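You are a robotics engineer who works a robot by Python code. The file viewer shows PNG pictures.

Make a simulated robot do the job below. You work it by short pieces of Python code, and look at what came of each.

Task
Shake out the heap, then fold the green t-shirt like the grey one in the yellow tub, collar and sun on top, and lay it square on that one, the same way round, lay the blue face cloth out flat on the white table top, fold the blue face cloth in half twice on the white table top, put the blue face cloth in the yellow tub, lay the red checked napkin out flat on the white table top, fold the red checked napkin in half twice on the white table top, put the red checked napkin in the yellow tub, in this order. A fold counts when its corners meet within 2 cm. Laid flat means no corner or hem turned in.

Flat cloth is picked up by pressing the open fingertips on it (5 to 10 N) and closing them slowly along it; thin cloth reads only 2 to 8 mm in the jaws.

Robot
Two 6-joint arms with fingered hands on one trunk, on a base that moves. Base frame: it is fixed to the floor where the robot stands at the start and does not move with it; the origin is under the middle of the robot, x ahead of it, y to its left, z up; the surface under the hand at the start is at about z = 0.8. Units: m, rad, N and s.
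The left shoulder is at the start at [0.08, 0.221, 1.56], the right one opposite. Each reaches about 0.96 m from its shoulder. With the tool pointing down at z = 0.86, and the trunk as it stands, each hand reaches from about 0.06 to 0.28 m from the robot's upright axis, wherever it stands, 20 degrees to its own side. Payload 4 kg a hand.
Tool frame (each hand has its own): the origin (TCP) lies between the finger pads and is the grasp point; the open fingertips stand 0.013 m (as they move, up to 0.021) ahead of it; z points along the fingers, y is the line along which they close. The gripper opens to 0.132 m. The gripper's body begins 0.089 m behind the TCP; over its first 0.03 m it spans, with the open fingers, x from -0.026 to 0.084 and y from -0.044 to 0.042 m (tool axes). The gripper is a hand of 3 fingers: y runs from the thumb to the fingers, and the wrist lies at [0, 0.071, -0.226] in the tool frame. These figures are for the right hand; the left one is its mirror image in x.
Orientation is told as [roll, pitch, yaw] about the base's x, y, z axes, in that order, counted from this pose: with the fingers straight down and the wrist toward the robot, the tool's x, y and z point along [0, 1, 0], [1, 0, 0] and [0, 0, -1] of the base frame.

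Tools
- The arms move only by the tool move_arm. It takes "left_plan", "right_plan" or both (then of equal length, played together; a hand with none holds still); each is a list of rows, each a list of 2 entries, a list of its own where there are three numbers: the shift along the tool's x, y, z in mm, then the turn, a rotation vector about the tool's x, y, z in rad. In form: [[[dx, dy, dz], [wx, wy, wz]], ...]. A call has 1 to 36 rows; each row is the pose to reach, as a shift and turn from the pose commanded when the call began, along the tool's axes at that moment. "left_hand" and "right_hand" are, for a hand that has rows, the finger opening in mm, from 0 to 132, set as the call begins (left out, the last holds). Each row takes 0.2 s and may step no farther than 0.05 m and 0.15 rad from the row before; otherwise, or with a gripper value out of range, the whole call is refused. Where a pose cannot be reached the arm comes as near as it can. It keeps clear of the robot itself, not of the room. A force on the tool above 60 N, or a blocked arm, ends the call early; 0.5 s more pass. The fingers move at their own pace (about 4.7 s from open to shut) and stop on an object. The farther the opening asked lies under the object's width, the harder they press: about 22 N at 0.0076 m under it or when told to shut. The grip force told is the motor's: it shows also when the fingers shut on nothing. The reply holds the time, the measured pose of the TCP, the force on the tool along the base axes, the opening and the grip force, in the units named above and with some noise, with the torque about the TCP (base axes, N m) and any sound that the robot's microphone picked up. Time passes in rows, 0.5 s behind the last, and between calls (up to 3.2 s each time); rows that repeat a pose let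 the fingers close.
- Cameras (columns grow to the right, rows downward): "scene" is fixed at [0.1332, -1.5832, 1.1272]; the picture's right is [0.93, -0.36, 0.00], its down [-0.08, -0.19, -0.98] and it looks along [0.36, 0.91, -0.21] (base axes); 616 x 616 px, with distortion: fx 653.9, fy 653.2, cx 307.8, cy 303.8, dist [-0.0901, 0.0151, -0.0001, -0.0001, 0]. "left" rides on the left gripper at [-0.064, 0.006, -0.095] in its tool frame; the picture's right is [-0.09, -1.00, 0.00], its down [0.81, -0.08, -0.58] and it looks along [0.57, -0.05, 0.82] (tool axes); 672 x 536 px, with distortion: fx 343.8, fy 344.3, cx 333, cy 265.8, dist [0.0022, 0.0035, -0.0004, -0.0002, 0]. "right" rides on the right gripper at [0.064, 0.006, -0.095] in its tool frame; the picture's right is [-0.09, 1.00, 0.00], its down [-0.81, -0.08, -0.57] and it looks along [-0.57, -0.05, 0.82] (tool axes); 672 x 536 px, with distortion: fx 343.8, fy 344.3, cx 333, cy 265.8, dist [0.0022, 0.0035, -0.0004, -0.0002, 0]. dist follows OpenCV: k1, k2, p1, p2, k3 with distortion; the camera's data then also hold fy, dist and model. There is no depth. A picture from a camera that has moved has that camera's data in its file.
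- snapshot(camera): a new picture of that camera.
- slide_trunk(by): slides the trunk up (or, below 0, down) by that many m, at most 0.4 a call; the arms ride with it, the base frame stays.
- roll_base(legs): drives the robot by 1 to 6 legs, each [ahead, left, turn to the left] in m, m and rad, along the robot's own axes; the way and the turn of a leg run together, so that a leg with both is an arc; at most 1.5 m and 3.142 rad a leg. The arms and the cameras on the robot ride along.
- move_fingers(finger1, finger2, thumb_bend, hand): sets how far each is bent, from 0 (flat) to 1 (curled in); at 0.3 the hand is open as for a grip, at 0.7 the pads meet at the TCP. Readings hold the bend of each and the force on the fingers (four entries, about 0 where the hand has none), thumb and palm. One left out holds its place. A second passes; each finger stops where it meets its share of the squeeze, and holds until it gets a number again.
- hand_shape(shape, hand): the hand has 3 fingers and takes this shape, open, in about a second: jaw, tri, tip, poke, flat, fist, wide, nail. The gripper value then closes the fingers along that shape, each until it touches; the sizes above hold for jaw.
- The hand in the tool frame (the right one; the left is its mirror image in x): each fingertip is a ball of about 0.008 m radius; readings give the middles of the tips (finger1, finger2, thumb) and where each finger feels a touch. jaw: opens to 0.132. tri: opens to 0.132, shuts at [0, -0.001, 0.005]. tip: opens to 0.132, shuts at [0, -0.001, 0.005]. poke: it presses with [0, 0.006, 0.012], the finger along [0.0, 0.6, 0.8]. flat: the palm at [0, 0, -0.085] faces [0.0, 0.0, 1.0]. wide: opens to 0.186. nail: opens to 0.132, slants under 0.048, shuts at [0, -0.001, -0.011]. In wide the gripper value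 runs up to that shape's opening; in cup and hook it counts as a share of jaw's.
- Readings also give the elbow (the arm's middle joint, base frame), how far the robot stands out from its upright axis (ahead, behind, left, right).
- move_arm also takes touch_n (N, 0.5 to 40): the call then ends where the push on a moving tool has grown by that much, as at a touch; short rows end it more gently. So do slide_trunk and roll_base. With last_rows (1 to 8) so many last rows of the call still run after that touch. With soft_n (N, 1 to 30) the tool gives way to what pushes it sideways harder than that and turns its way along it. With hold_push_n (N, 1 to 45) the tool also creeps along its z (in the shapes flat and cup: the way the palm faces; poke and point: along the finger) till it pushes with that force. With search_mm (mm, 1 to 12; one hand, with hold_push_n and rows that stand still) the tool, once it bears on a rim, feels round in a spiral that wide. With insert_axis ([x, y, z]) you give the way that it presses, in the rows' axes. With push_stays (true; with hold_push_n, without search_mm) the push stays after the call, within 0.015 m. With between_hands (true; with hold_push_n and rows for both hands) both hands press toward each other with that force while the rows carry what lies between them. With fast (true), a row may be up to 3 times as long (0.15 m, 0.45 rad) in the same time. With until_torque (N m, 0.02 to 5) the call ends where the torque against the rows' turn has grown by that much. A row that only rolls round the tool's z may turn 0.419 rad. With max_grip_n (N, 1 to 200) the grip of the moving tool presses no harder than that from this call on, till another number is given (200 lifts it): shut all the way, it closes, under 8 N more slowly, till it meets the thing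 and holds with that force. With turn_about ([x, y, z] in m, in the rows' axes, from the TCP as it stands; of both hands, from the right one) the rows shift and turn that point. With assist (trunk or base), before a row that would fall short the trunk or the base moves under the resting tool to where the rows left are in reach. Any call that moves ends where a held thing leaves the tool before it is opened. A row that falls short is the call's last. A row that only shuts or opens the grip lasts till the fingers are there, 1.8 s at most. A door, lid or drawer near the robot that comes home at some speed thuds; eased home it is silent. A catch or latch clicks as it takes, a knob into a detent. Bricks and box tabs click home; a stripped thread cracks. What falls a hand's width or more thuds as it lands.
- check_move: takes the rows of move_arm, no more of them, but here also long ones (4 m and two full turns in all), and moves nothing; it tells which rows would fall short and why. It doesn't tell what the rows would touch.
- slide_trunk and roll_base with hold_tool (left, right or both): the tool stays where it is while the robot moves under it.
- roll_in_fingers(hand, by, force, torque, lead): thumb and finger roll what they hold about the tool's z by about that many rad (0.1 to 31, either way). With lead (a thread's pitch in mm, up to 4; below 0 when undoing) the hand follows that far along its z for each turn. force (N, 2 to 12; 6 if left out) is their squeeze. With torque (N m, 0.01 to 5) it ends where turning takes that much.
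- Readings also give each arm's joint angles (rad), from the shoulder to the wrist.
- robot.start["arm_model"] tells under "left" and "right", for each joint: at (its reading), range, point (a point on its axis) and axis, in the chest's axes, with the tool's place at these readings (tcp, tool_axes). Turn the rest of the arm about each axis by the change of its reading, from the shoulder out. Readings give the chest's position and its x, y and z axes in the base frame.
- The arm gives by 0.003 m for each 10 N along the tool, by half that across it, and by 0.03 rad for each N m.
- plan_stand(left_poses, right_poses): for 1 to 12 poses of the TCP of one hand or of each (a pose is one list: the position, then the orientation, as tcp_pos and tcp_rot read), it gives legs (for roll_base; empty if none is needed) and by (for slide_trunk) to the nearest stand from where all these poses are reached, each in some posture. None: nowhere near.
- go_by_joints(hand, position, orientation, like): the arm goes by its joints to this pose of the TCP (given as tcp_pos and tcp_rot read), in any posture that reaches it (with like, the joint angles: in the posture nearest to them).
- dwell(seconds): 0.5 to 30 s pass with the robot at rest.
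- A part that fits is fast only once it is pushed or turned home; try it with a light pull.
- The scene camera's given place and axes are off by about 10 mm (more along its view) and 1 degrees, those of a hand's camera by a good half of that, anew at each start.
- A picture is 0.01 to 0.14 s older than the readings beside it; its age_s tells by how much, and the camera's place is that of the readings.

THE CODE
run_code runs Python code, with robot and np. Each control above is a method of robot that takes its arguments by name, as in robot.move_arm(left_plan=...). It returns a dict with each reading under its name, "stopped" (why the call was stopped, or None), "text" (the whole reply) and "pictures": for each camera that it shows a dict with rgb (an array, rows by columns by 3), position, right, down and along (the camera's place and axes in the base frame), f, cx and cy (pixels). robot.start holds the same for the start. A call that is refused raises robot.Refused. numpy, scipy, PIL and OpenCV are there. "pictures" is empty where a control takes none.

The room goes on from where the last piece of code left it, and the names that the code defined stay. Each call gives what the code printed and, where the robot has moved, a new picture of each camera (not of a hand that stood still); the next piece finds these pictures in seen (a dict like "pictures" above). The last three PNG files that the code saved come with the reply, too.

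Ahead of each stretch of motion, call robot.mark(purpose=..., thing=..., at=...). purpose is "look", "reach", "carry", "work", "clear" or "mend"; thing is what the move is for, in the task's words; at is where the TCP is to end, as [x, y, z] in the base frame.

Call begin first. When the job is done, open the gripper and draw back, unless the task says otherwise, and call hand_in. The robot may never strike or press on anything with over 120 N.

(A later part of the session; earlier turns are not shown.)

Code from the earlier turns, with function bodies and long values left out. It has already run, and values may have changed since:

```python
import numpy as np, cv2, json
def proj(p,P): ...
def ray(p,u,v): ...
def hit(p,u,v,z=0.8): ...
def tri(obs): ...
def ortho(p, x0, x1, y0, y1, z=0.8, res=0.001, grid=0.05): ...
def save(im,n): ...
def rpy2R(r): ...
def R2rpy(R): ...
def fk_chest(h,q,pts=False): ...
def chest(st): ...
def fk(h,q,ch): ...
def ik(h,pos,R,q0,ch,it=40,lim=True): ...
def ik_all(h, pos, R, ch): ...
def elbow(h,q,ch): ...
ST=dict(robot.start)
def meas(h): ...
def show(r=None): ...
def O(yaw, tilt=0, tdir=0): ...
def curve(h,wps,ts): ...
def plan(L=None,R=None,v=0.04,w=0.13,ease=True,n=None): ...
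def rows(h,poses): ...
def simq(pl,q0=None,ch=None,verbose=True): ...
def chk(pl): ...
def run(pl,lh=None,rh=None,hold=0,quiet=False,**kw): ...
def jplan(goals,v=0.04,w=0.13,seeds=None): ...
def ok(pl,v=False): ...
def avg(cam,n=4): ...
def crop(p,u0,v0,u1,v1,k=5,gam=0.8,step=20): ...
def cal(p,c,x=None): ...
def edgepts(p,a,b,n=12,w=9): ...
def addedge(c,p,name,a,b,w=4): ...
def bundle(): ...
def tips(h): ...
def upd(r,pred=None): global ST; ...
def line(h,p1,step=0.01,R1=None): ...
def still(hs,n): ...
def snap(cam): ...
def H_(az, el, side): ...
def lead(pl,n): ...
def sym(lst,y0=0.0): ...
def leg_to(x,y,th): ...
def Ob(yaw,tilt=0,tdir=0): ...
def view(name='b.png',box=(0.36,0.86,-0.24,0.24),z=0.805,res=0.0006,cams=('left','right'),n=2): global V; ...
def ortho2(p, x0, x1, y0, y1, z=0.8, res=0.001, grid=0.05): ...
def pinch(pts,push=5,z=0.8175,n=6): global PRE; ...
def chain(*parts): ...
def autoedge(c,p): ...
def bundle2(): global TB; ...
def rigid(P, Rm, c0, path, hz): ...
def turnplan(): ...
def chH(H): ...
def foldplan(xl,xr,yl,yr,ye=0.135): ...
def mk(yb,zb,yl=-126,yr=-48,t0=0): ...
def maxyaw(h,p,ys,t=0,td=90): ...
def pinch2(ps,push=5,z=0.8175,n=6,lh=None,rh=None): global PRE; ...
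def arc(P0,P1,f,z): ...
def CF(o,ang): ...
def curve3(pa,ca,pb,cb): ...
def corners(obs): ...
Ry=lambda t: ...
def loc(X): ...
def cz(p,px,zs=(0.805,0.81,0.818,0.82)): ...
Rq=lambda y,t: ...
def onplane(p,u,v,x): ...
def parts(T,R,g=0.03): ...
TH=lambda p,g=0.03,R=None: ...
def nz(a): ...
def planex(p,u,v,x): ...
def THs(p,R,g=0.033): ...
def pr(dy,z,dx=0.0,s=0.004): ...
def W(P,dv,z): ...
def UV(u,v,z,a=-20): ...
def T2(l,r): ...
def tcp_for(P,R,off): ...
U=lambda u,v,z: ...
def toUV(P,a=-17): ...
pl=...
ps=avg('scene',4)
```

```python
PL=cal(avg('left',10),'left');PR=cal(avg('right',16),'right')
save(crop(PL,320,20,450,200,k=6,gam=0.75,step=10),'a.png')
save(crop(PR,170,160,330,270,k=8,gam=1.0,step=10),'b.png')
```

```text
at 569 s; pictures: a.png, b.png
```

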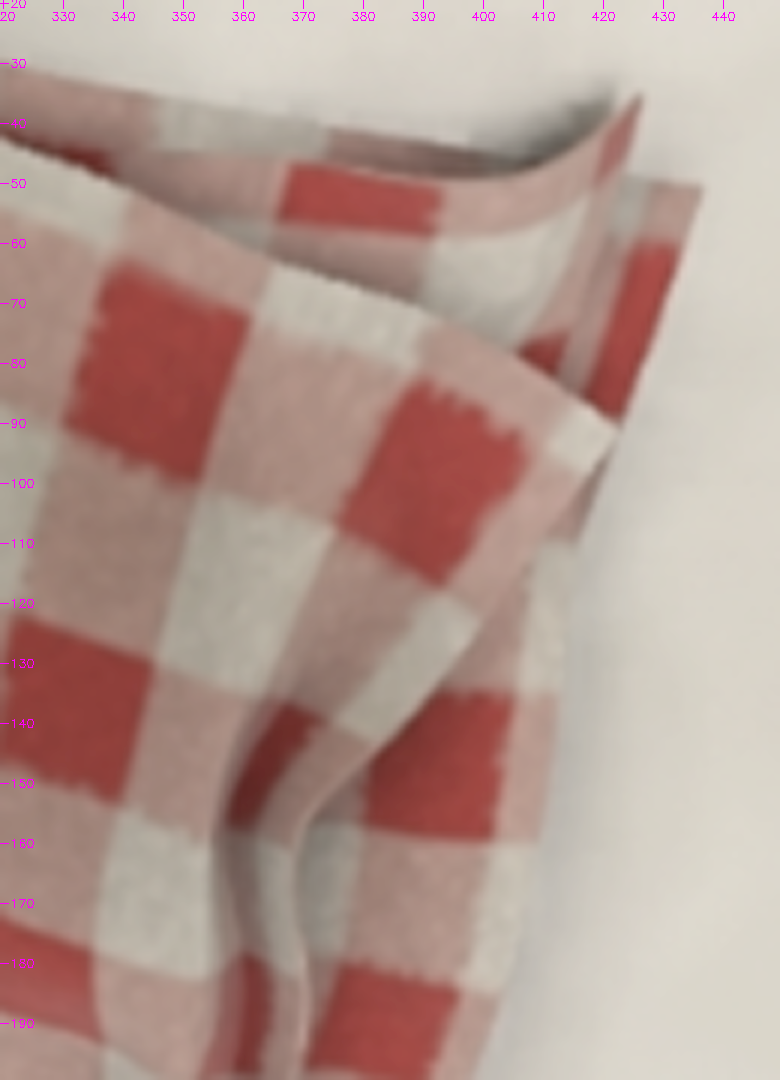

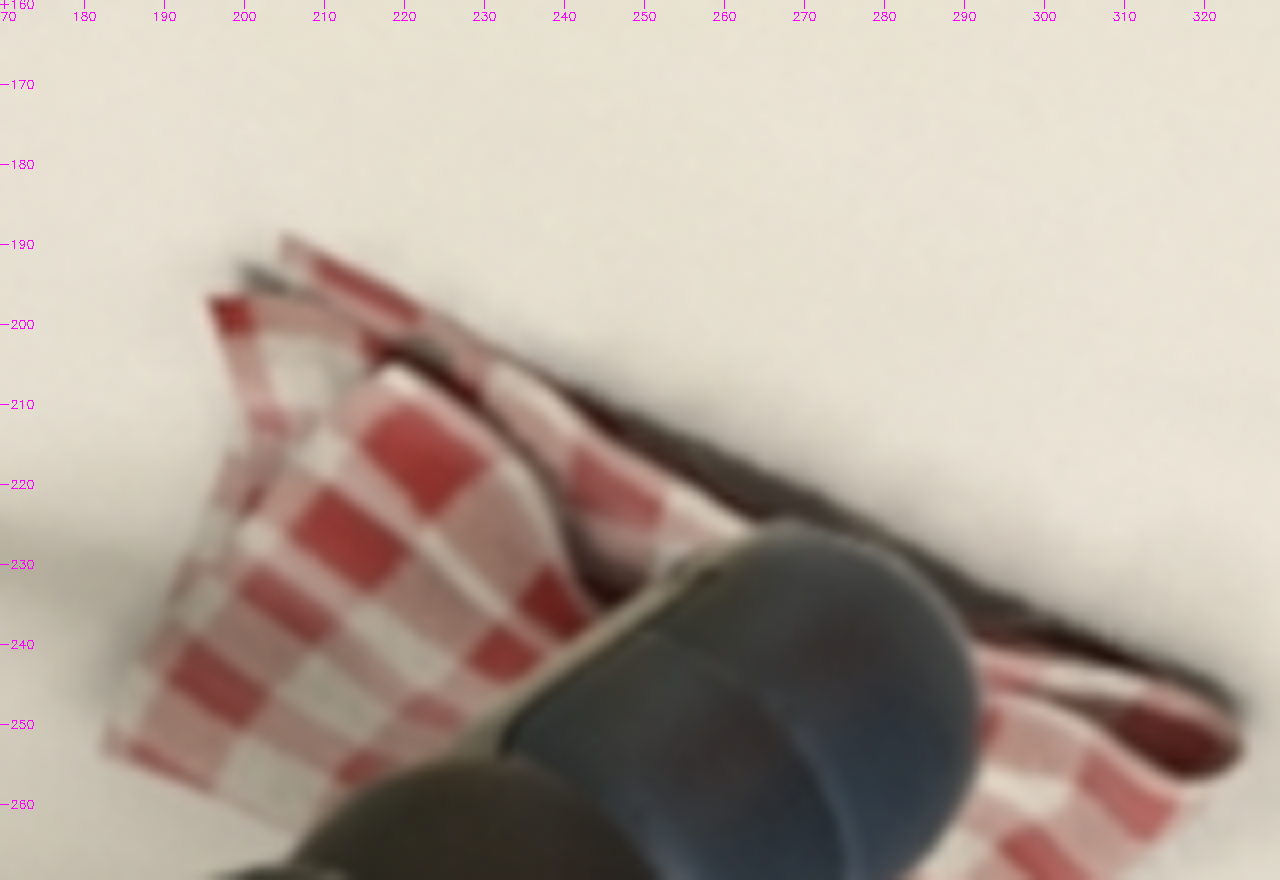

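```python
for nm,l,r in (('C',(436.5,50.5),(204.5,188.5)),('B',(427,34),(195.5,196.5)),('D',(422.5,91),(218,205)),('Aedge s=20',(412.5,135),(243,214)),('Aedge s=35',(409,160),(256,221)),('Dedge s=20',(399,123),(233,216)),('Dedge s=35',(383,143),(241,228))):
    X,e=T2(l,r);print(nm,X,toUV(X),e)
print('A',toUV(hit(PL,412,101,0.812)))
print('tube top end',toUV(hit(PL,377,274,0.815)),T2((377,274),(323,254)))
print('spine far',T2((171,2),(183,252)),toUV(T2((171,2),(183,252))[0]))
print('spine near',toUV(hit(PR,249,320,0.812)))
```

```text
C [0.8004 0.1608 0.8004] [0.7184 0.3878 0.8004] 0.9
B [0.7935 0.1688 0.808 ] [0.7095 0.3934 0.808 ] 0.7
D [0.7913 0.1438 0.8097] [0.7147 0.3689 0.8097] 1.2
Aedge s=20 [0.7854 0.1192 0.8073] [0.7162 0.3436 0.8073] 1.8
Aedge s=35 [0.7825 0.1047 0.8094] [0.7177 0.3289 0.8094] 2.8
Dedge s=20 [0.7782 0.1288 0.8085] [0.7065 0.3507 0.8085] 1.3
Dedge s=35 [0.7676 0.1194 0.8132] [0.6992 0.3386 0.8132] 0.3
A [0.7098 0.363  0.812 ]
tube top end [0.7164 0.2462 0.815 ] (array([0.7573, 0.024 , 0.8119]), np.float64(0.4))
spine far (array([0.6688, 0.2029, 0.804 ]), np.float64(6.3)) [0.5803 0.3896 0.804 ]
spine near [0.4621 0.261  0.812 ]
at 569 s; pictures: none, as the robot has not moved
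```

```python
Rs=O(163,35,163);g=0.030
THl=lambda p,R=None,g=0.030:np.array(p)-(Rs if R is None else R)@np.array([0,-g/2-0.009,0.004])
t0=THl(U(0.736,0.308,0.8115))
robot.mark(purpose='mend',thing='red checked napkin',at=t0.tolist())
pl=plan(L=[(t0+[0.004,0,0.035],O(163,28,163)),(t0,Rs)],v=0.02,w=0.1)
assert ok(pl,True)
run(pl,lh=30)
PL2=cal(avg('left',8),'left')
save(crop(PL2,260,60,500,340,k=4,gam=0.65,step=20),'a.png')
```

```text
left 9 rows err 0.0000 0.000 elbow z 1.07 jump 0.10 qmin [-0.78  0.44  0.    1.07  0.08 -1.73  1.97] qmax [-0.47  0.52  0.    1.5   0.65 -1.55  2.06]
t 571.8 stopped: None base [0.6646, -0.412, 1.569] H 1.3902
  left [0.7773, 0.0844, 0.829] [ 1.00e-01 -3.50e+01  1.63e+02] F [-0.3, -0.2, 0.6] gap 0.0304 gf 0.0 [0.1, 0.0, 0.0, 0.0, 0.1, 0.0] q [-0.79  0.51  0.    1.1   0.08 -1.56  2.07]
  right [0.9758, 0.0295, 0.9687] [-18.9  12.1 -73.9] F [-0.2, -0.7, -0.3] gap 0.0227 gf 0.0 [0.1, 0.0, 0.0, 0.0, 0.1, 0.1] q [ 0.61 -0.05  0.    2.18  0.87 -1.62  2.63]
at 572 s; pictures: scene, left, a.png
```

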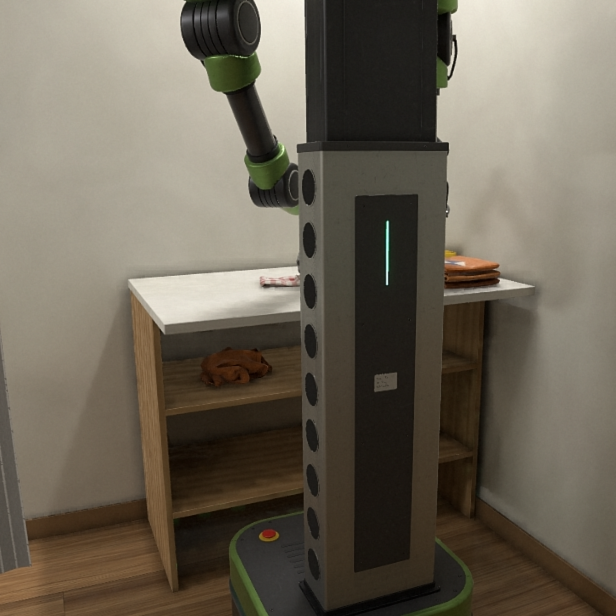

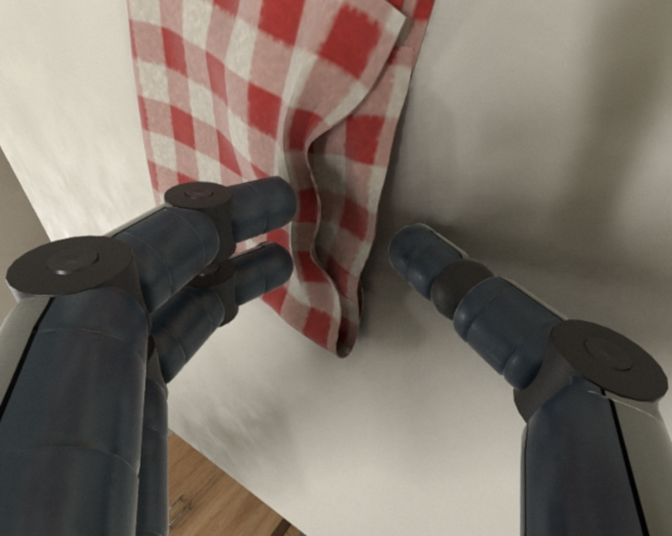

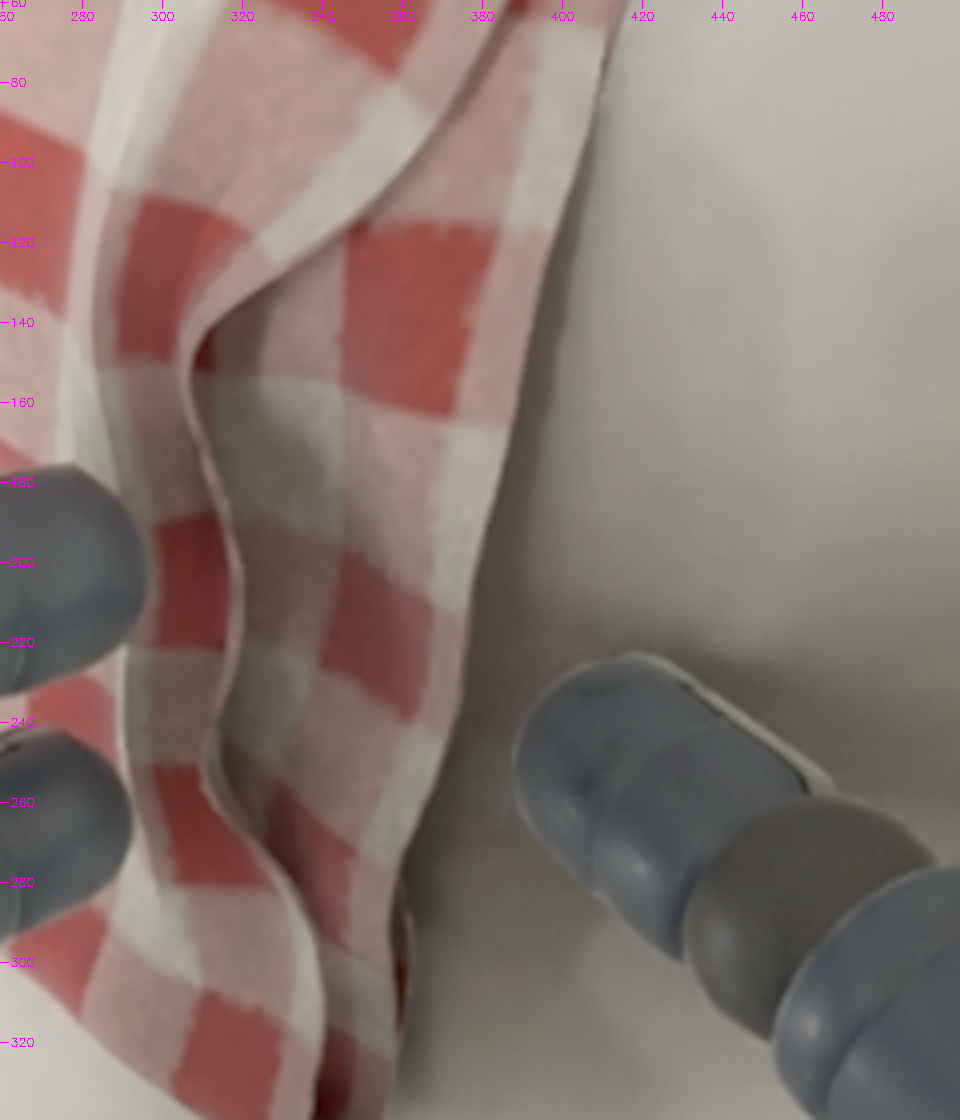

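```python
save(np.hstack([crop(PL,350,90,430,280,k=5,gam=0.7,step=10),crop(PL2,340,0,440,190,k=5,gam=0.7,step=10)]),'a.png')
for nm,a,b in (('s20',(412.5,135),(397,118)),('s35',(409,160),(386,166)),('s50',(402.5,185),(376,213)),('D',(422.5,91),(407,16)),('tube',(377,274),(343,358))):
    X,e=tri([(PL,*a),(PL2,*b)]);print(nm,toUV(X),np.round(e,1).tolist())
print('A',[toUV(hit(PL2,413,47,z)) for z in (0.804,0.808)])
print('bottom tube end',[toUV(hit(PL2,363,295,z)) for z in (0.803,0.808)])
```

```text
s20 [0.7165 0.3444 0.8066] [[0.0, -0.0], [-0.0, 0.0]]
s35 [0.7177 0.3307 0.8102] [[0.1, -0.3], [-0.1, 0.5]]
s50 [0.7178 0.3148 0.8109] [[0.0, -0.2], [-0.1, 0.4]]
D [0.7147 0.3685 0.8093] [[0.2, -0.3], [-0.3, 0.8]]
tube [0.7172 0.2448 0.8143] [[0.5, 1.1], [-0.0, -2.0]]
A [array([0.7158, 0.3623, 0.804 ]), array([0.7176, 0.3624, 0.808 ])]
bottom tube end [array([0.7157, 0.2726, 0.803 ]), array([0.7179, 0.277 , 0.808 ])]
at 572 s; pictures: a.png
```

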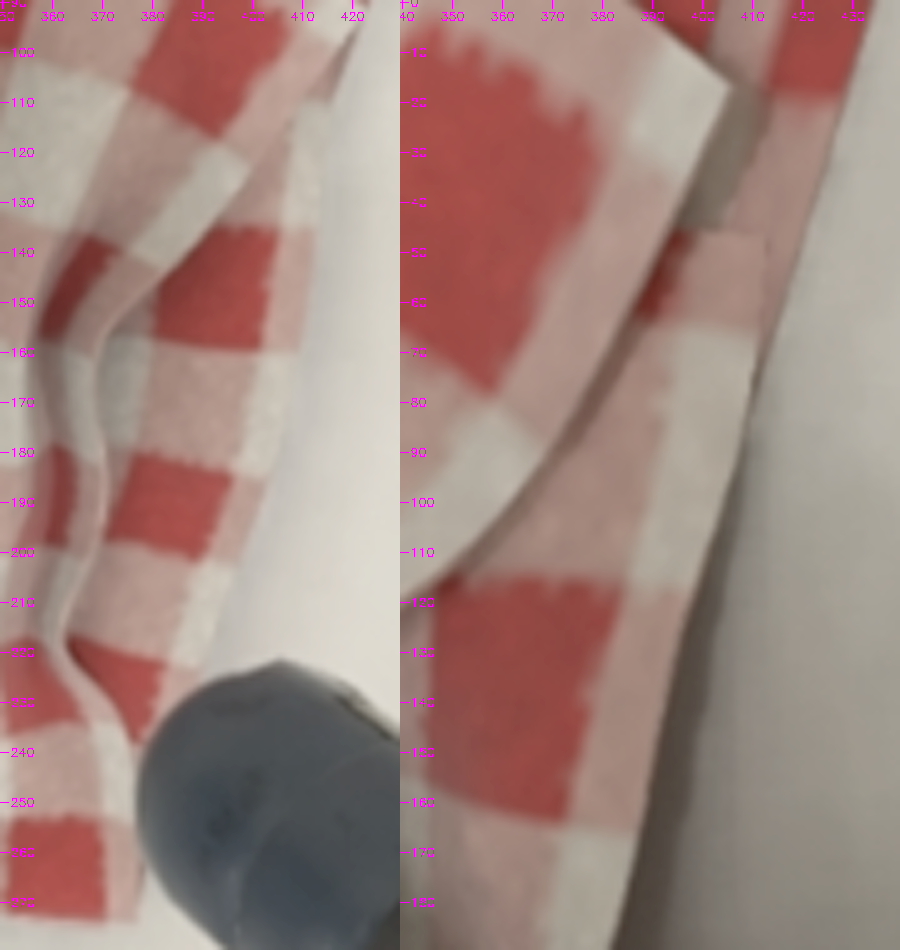

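```python
W=[U(0.731,0.315,0.8092),U(0.7225,0.316,0.8092),U(0.7185,0.318,0.815),U(0.711,0.324,0.820)]
pl=chain(*[(lambda w=w:plan(L=[(THl(w),None)],n=2,ease=False)) for w in W])
assert ok(pl)
run(pl)
PL3=cal(avg('left',8),'left')
save(crop(PL3,260,40,500,340,k=4,gam=0.65,step=20),'a.png')
```

```text
t 574.0 stopped: None base [0.6646, -0.4119, 1.569] H 1.3902
  left [0.7584, 0.1068, 0.8363] [ 1.00e-01 -3.49e+01  1.63e+02] F [-0.1, -0.8, 0.2] gap 0.0306 gf 0.1 [0.1, 0.0, 0.0, 0.0, 0.0, 0.1] q [-0.74  0.52  0.    1.1   0.08 -1.58  2.02]
  right [0.9758, 0.0295, 0.9687] [-18.9  12.1 -73.9] F [0.0, -0.8, -0.2] gap 0.0227 gf 0.0 [0.0, 0.1, 0.1, 0.1, 0.0, 0.1] q [ 0.61 -0.05  0.    2.18  0.87 -1.62  2.63]
at 574 s; pictures: scene, left, a.png
```

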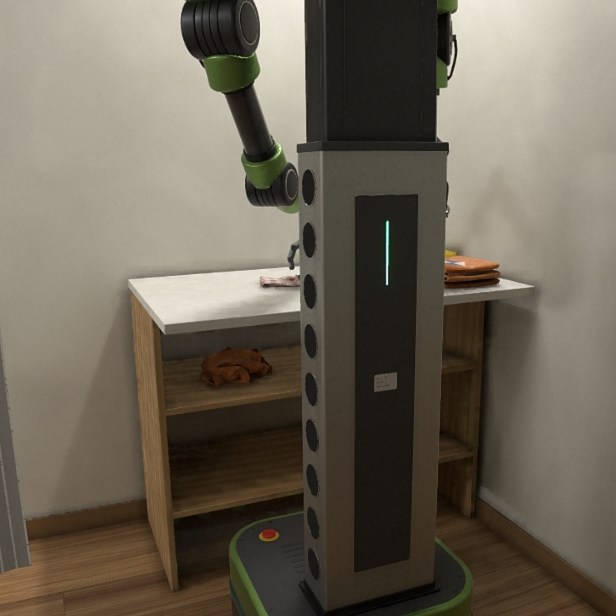

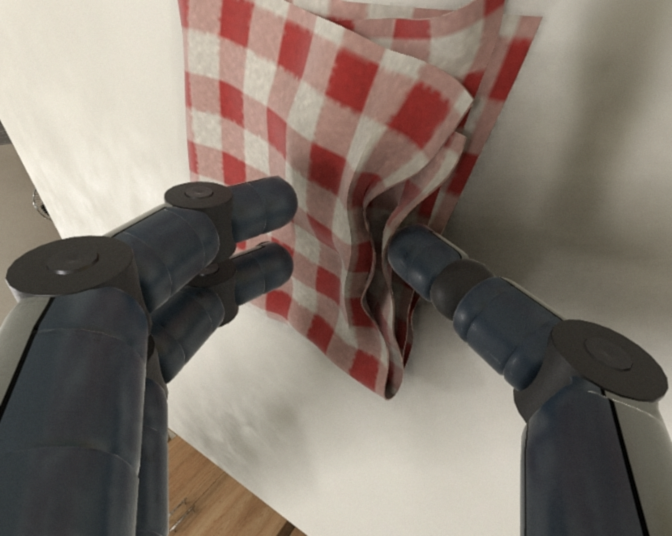

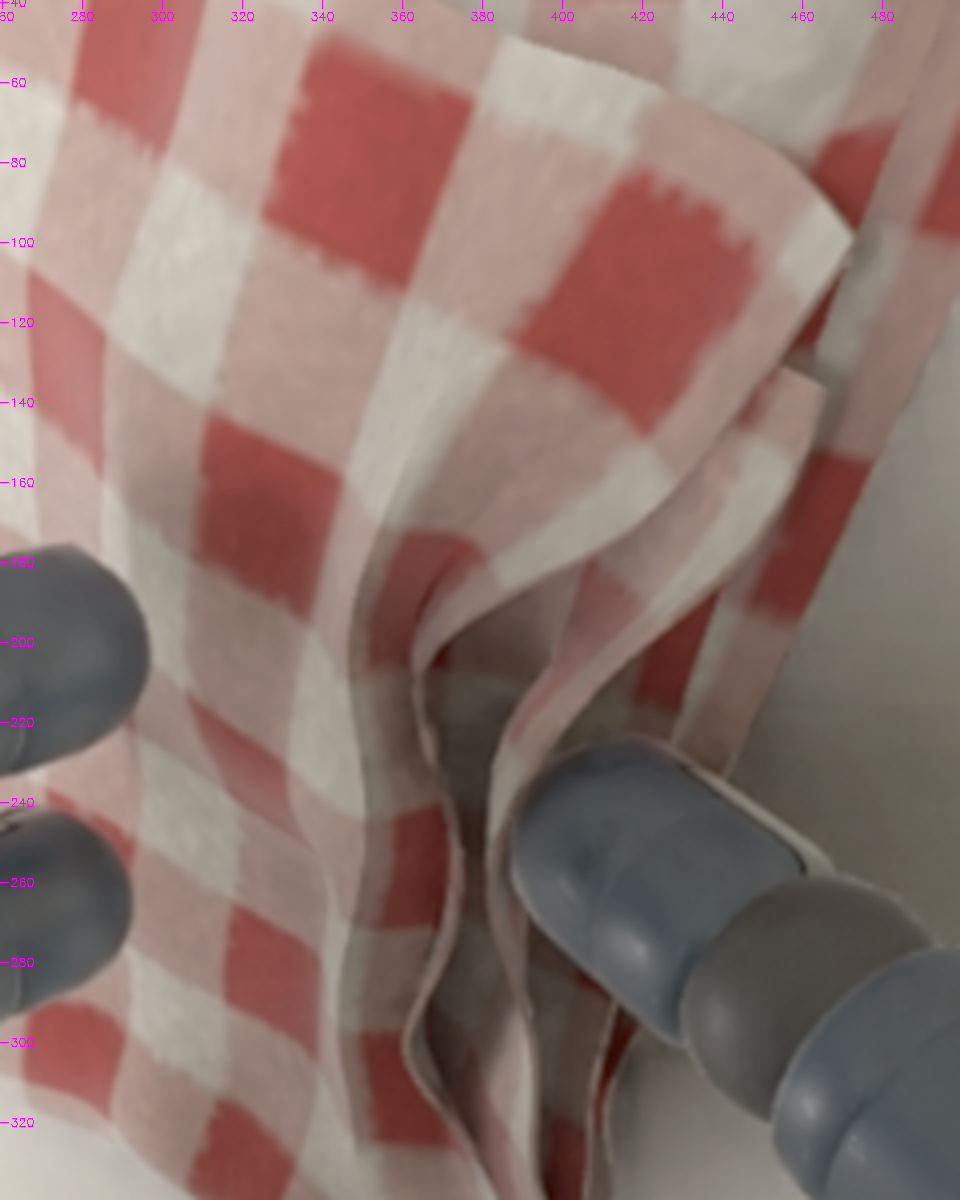

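```python
pl=plan(L=[(THl(U(0.700,0.334,0.8168)),None)],n=4,ease=False)
assert ok(pl)
run(pl)
PL3=cal(avg('left',8),'left')
save(crop(PL3,280,40,540,340,k=4,gam=0.65,step=20),'a.png')
```

```text
t 575.3 stopped: None base [0.6646, -0.412, 1.569] H 1.3902
  left [0.7503, 0.1204, 0.8342] [ 1.00e-01 -3.49e+01  1.63e+02] F [-0.3, -0.6, 0.4] gap 0.0306 gf 0.0 [0.0, 0.1, 0.1, 0.1, 0.0, 0.0] q [-0.71  0.54  0.    1.07  0.08 -1.57  1.99]
  right [0.9758, 0.0296, 0.9687] [-18.9  12.1 -73.9] F [-0.2, -0.7, -0.1] gap 0.0227 gf 0.1 [0.0, 0.0, 0.0, 0.1, 0.1, 0.0] q [ 0.61 -0.05  0.    2.18  0.87 -1.62  2.63]
at 575 s; pictures: scene, left, a.png
```

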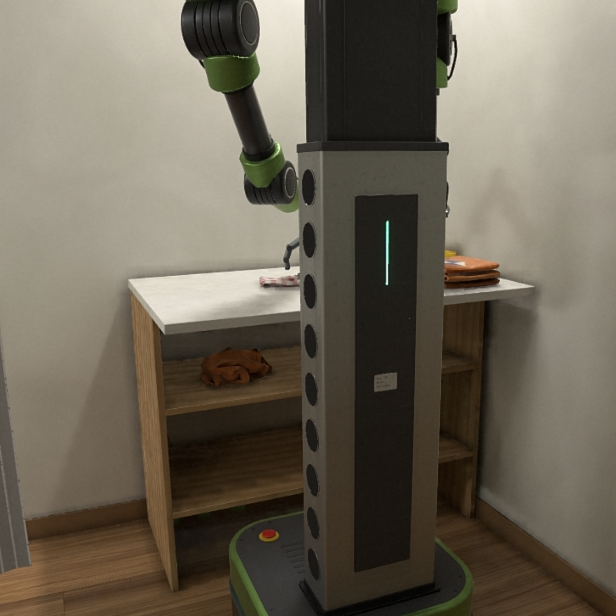

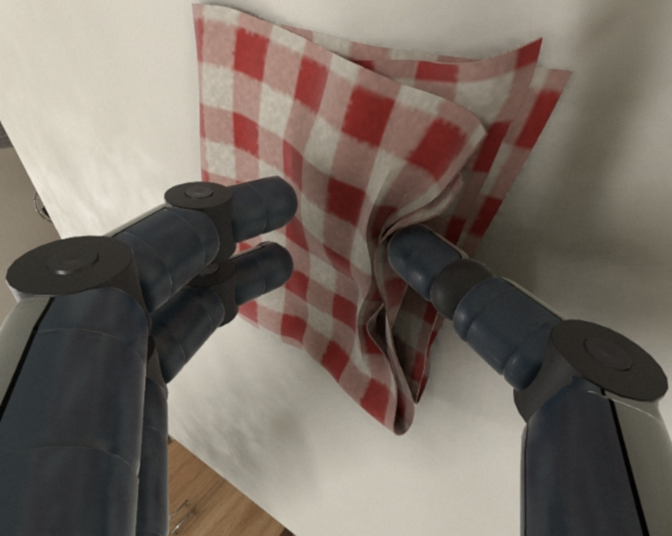

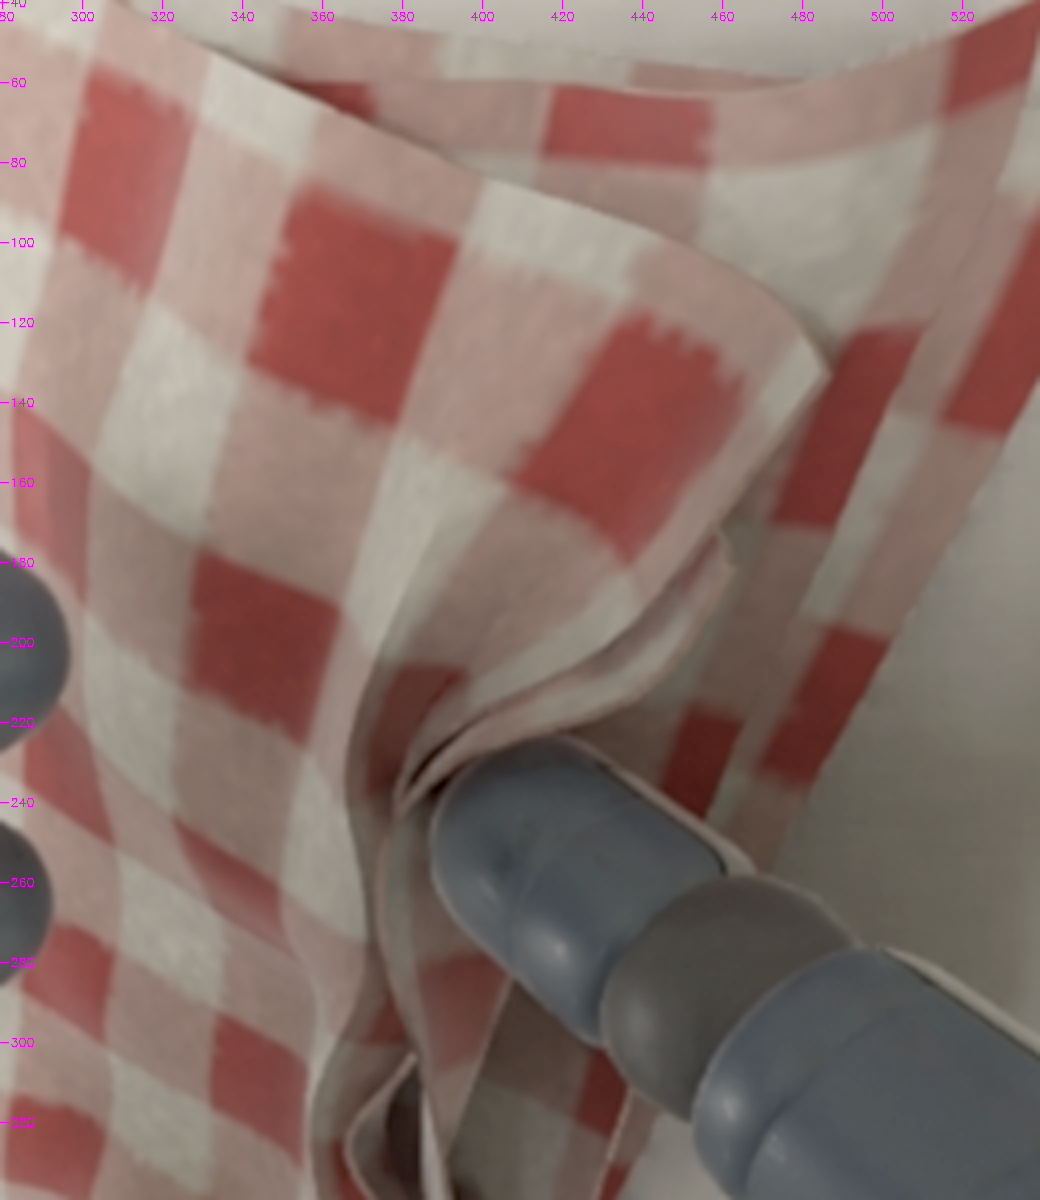

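```python
Ru=O(163,15,163)
tp=U(0.700,0.335,0.8168)
run(plan(L=[(THl(tp,Ru),Ru)],n=4),quiet=True)
tc=U(0.697,0.335,0.8172)-Ru@np.array([0,-0.005,0.003])
run(plan(L=[(tc,None)],n=5,ease=False),lh=0,hold=3)
print(ST['left_fingertips'])
PL3=cal(avg('left',8),'left')
save(crop(PL3,240,40,500,340,k=4,gam=0.65,step=20),'a.png')
```

```text
t 579.1 stopped: None base [0.6646, -0.412, 1.569] H 1.3902
  left [0.7606, 0.1175, 0.8213] [ -0.2 -14.9 162.7] F [-1.1, -0.4, -0.6] gap 0.0 gf 22.3 [0.0, 0.1, 0.0, 0.1, 0.0, 0.1] q [-0.59  0.45  0.    1.2   0.42 -1.52  1.87]
  right [0.9758, 0.0295, 0.9687] [-18.9  12.1 -73.9] F [-0.2, -0.6, -0.2] gap 0.0227 gf 0.0 [0.0, 0.1, 0.0, 0.0, 0.0, 0.1] q [ 0.61 -0.05  0.    2.18  0.87 -1.62  2.63]
[[-0.0123, 0.0047, 0.0073], [0.0114, 0.0053, 0.0063], [-0.0004, -0.006, 0.0048]]
at 579 s; pictures: scene, left, a.png
```

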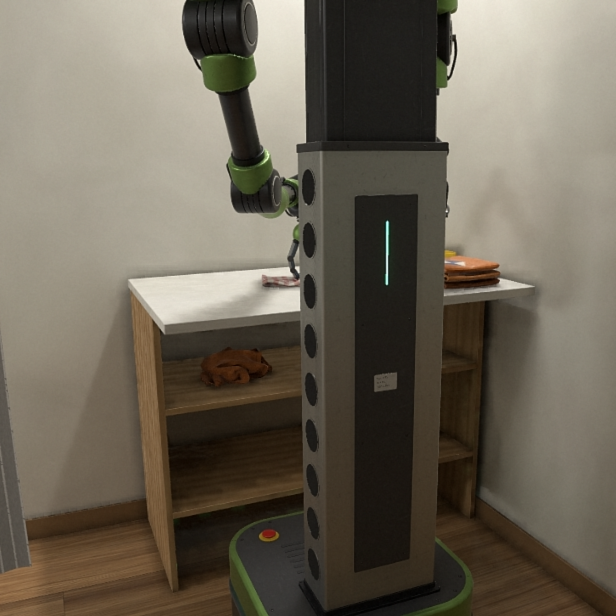

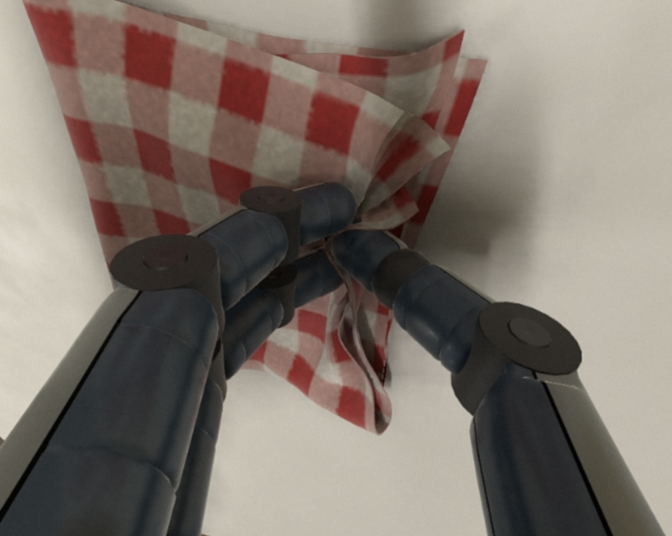

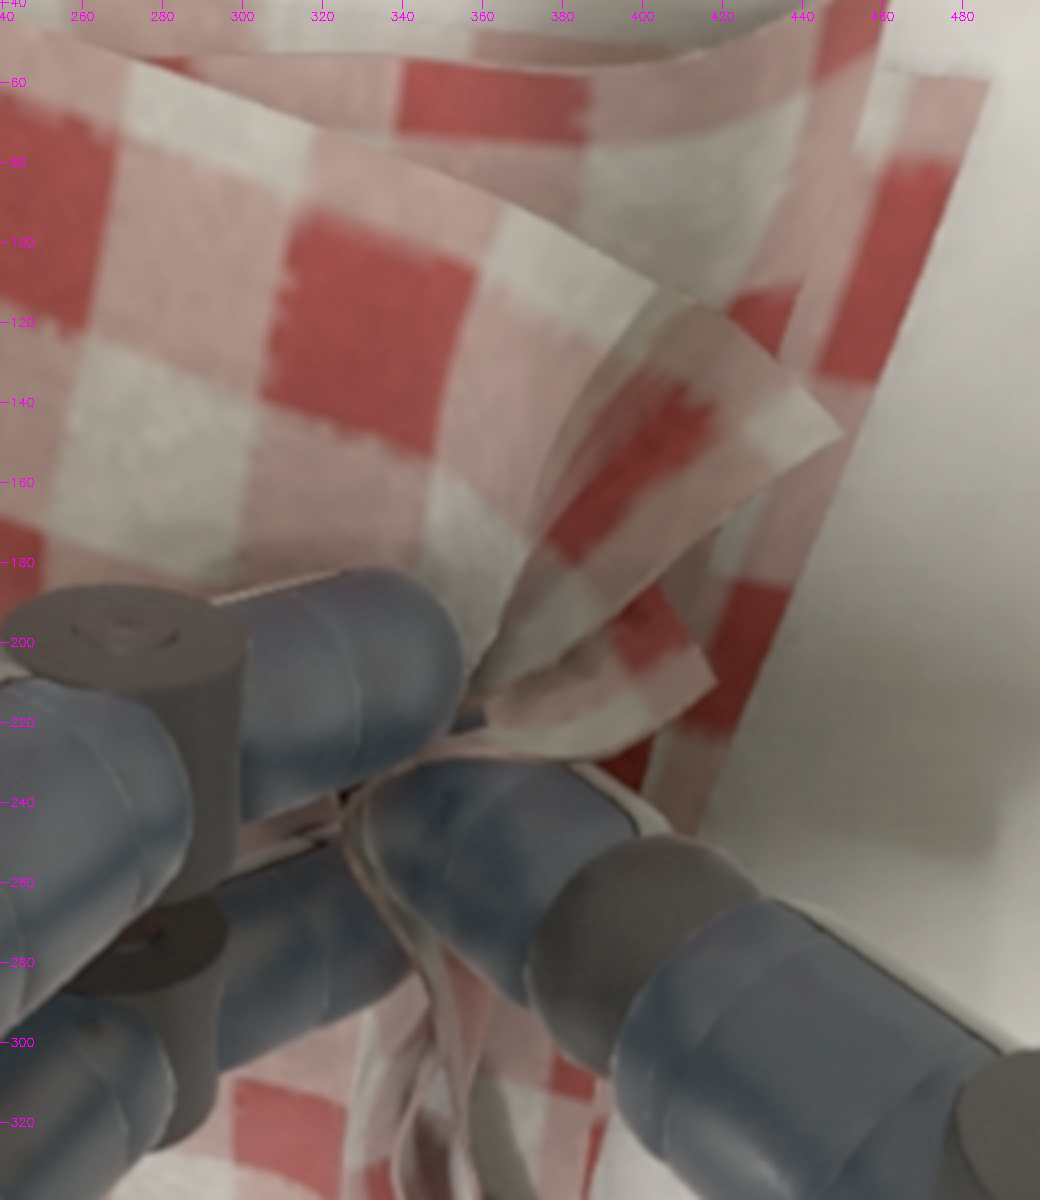

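```python
robot.mark(purpose='mend',thing='red checked napkin',at=U(0.703,0.358,0.826).tolist())
pl=plan(L=[(U(0.682,0.340,0.855),O(165,15,163)),(U(0.648,0.355,0.885),O(168,12,163)),(U(0.668,0.364,0.862),O(170,22,163)),(U(0.695,0.360,0.834),O(170,32,163))],v=0.013,w=0.08)
assert ok(pl,True)
run(pl)
PL3=cal(avg('left',8),'left')
save(crop(PL3,100,0,520,440,k=3,gam=0.65,step=20),'a.png')
```

```text
left 14 rows err 0.0002 0.001 elbow z 1.07 jump 0.07 qmin [-0.7   0.46  0.    0.95  0.1  -1.65  1.87] qmax [-0.49  0.61  0.    1.33  0.46 -1.43  2.06]
t 582.6 stopped: None base [0.6646, -0.412, 1.569] H 1.3902
  left [0.7698, 0.1409, 0.8339] [ -4.1 -31.6 171.2] F [-0.8, 0.2, 0.3] gap 0.0 gf 21.9 [0.0, 0.1, 0.0, 0.0, 0.0, 0.0] q [-0.7   0.59  0.    0.98  0.1  -1.45  2.07]
  right [0.9757, 0.0295, 0.9687] [-18.9  12.1 -73.9] F [-0.2, -0.6, 0.1] gap 0.0227 gf 0.0 [0.1, 0.0, 0.0, 0.0, 0.1, 0.1] q [ 0.61 -0.05  0.    2.18  0.87 -1.62  2.63]
at 584 s; pictures: scene, left, a.png
```

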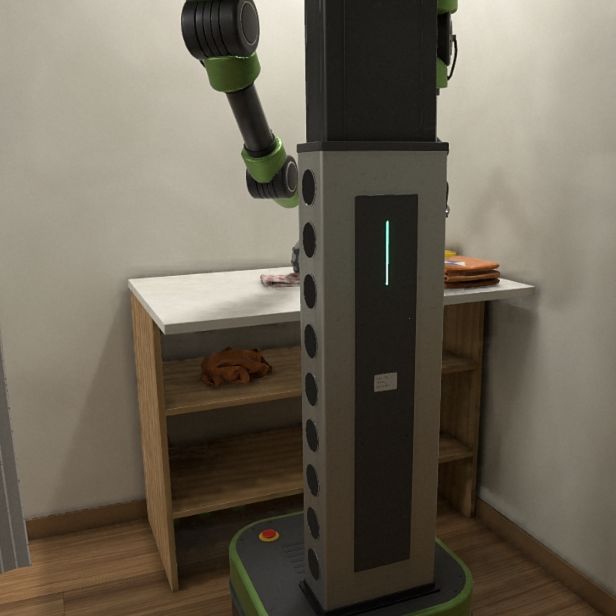

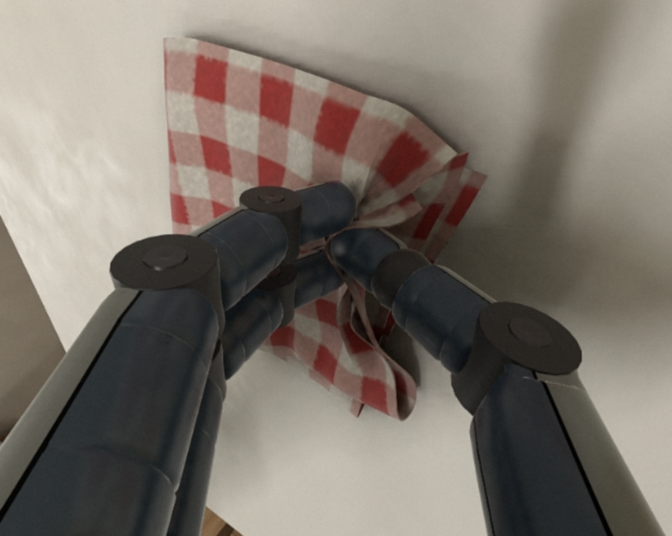

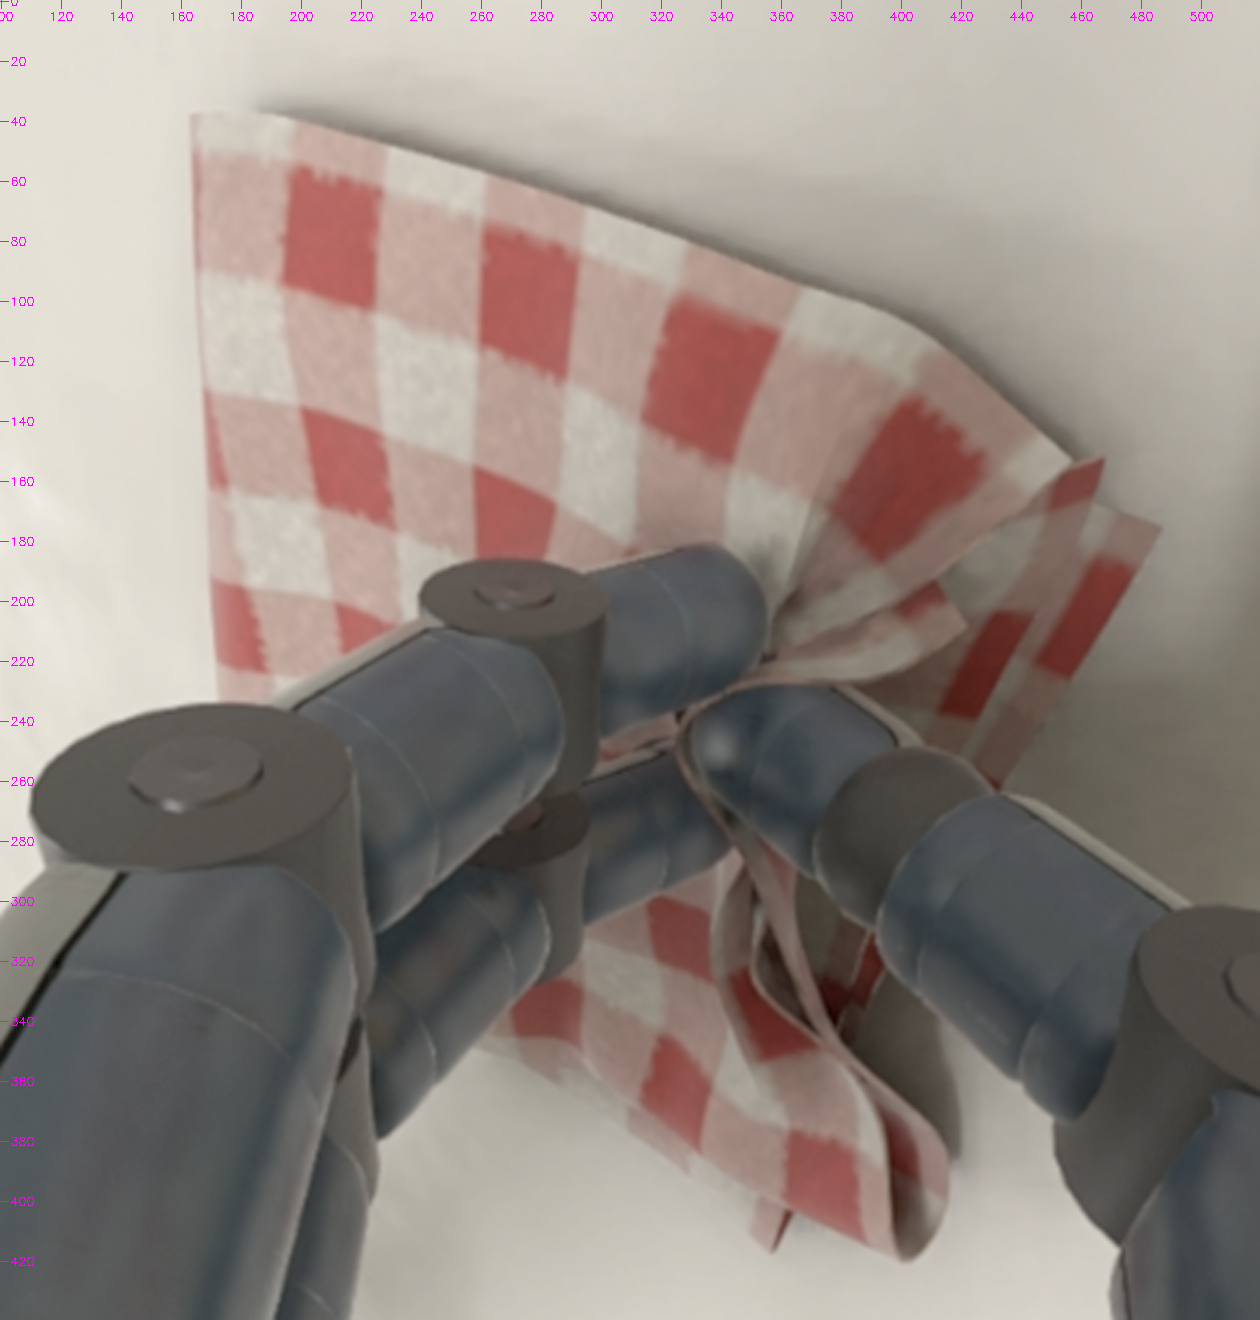

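```python
print('cam',toUV(PL3['position']))
for nm,px,zs in (('C',(487,175),(0.801,)),('B',(467.5,152),(0.808,0.812)),('D',(457,154),(0.815,0.82,0.825,0.83)),('A',(422,208),(0.82,0.825,0.83,0.835)),('spine far',(163,38),(0.808,0.815)),('top tube end',(402,420),(0.82,0.825,0.83)),('bot tube end',(357,417),(0.806,0.812)),('spine mid',(172,230),(0.812,0.818))):
    print(nm,[toUV(hit(PL3,*px,z)).tolist() for z in zs])
PR3=cal(avg('right',10),'right')
save(crop(PR3,170,160,340,290,k=7,gam=1.0,step=10),'b.png')
```

```text
cam [0.7283 0.4157 0.9188]
C [[0.7198, 0.3886, 0.801]]
B [[0.7124, 0.3941, 0.808], [0.713, 0.3949, 0.812]]
D [[0.711, 0.3941, 0.815], [0.7118, 0.3951, 0.82], [0.7126, 0.3961, 0.825], [0.7135, 0.3972, 0.83]]
A [[0.7088, 0.3775, 0.82], [0.7098, 0.3794, 0.825], [0.7108, 0.3813, 0.83], [0.7117, 0.3833, 0.835]]
spine far [[0.5772, 0.3934, 0.808], [0.5867, 0.3948, 0.815]]
top tube end [[0.7355, 0.2906, 0.82], [0.7351, 0.2969, 0.825], [0.7347, 0.3032, 0.83]]
bot tube end [[0.7172, 0.2539, 0.806], [0.7178, 0.2625, 0.812]]
spine mid [[0.5831, 0.3029, 0.812], [0.5912, 0.3092, 0.818]]
at 584 s; pictures: b.png
```

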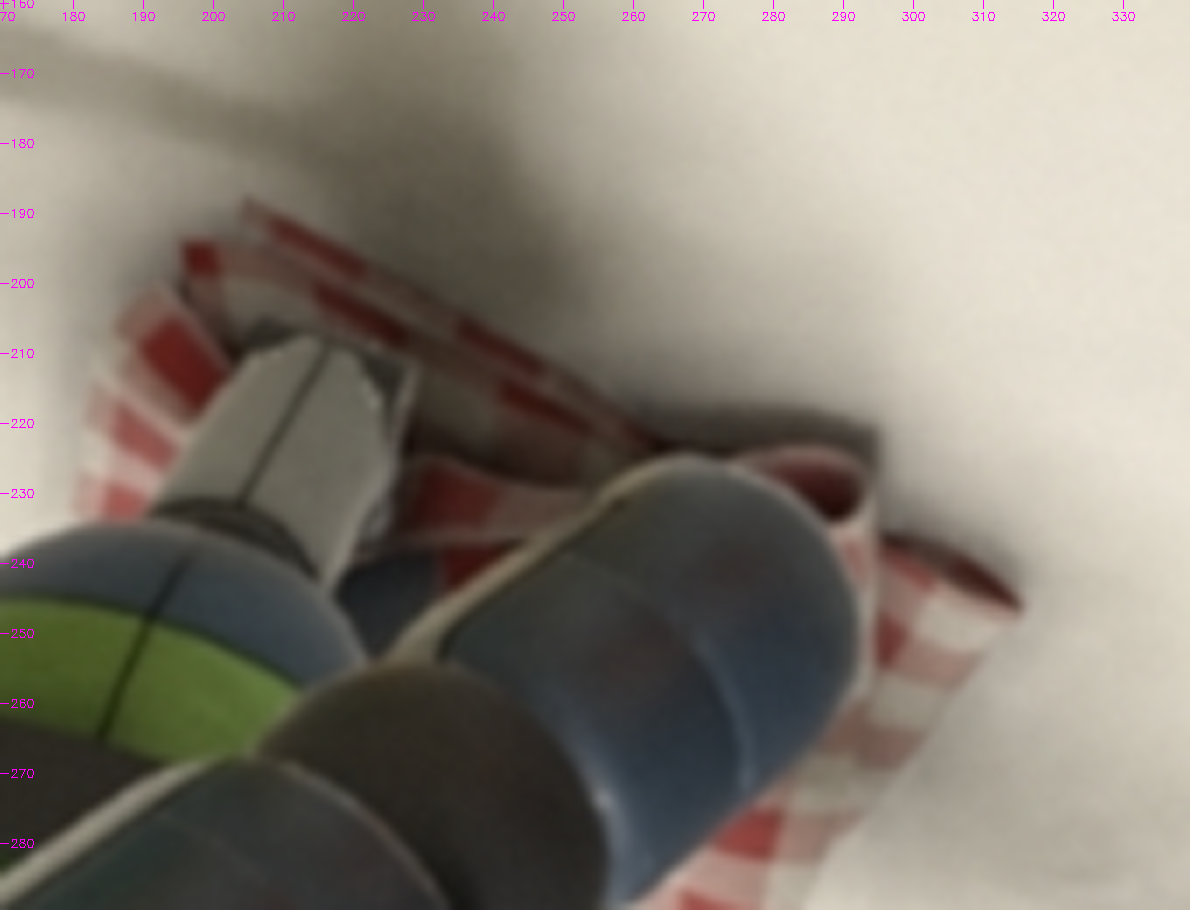

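```python
run(plan(L=[(U(0.698,0.359,0.831),None)],n=2),quiet=True)
robot.mark(purpose='clear',thing='red checked napkin',at=U(0.68,0.35,0.905).tolist())
pl=chain(lambda:still(['left'],2),
 lambda:plan(L=[(U(0.716,0.358,0.838),O(169,30,163)),(U(0.726,0.356,0.865),O(168,22,163)),(U(0.685,0.352,0.905),O(166,5,163))],v=0.014,w=0.1))
assert ok(pl,True)
run(pl,lh=20)
PL=cal(avg('left',10),'left');PR=cal(avg('right',16),'right')
save(crop(PL,130,0,480,340,k=4,gam=0.7,step=20),'a.png')
save(crop(PR,170,160,330,270,k=8,gam=1.0,step=10),'b.png')
```

```text
left 12 rows err 0.0001 0.000 elbow z 1.08 jump 0.08 qmin [-0.71  0.48  0.    0.94  0.1  -1.66  1.93] qmax [-0.49  0.62  0.    1.37  0.59 -1.42  2.07]
t 588.4 stopped: None base [0.6646, -0.412, 1.569] H 1.3902
  left [0.7583, 0.1366, 0.9048] [ -0.3  -5.2 166. ] F [-0.3, 0.0, 0.3] gap 0.0209 gf 0.0 [0.1, 0.0, 0.1, 0.1, 0.0, 0.0] q [-0.5   0.48  0.    1.39  0.59 -1.66  1.94]
  right [0.9758, 0.0295, 0.9687] [-18.9  12.1 -73.9] F [-0.4, -0.6, 0.2] gap 0.0227 gf 0.0 [0.1, 0.0, 0.0, 0.0, 0.0, 0.1] q [ 0.61 -0.05  0.    2.18  0.87 -1.62  2.63]
at 588 s; pictures: scene, left, a.png, b.png
```

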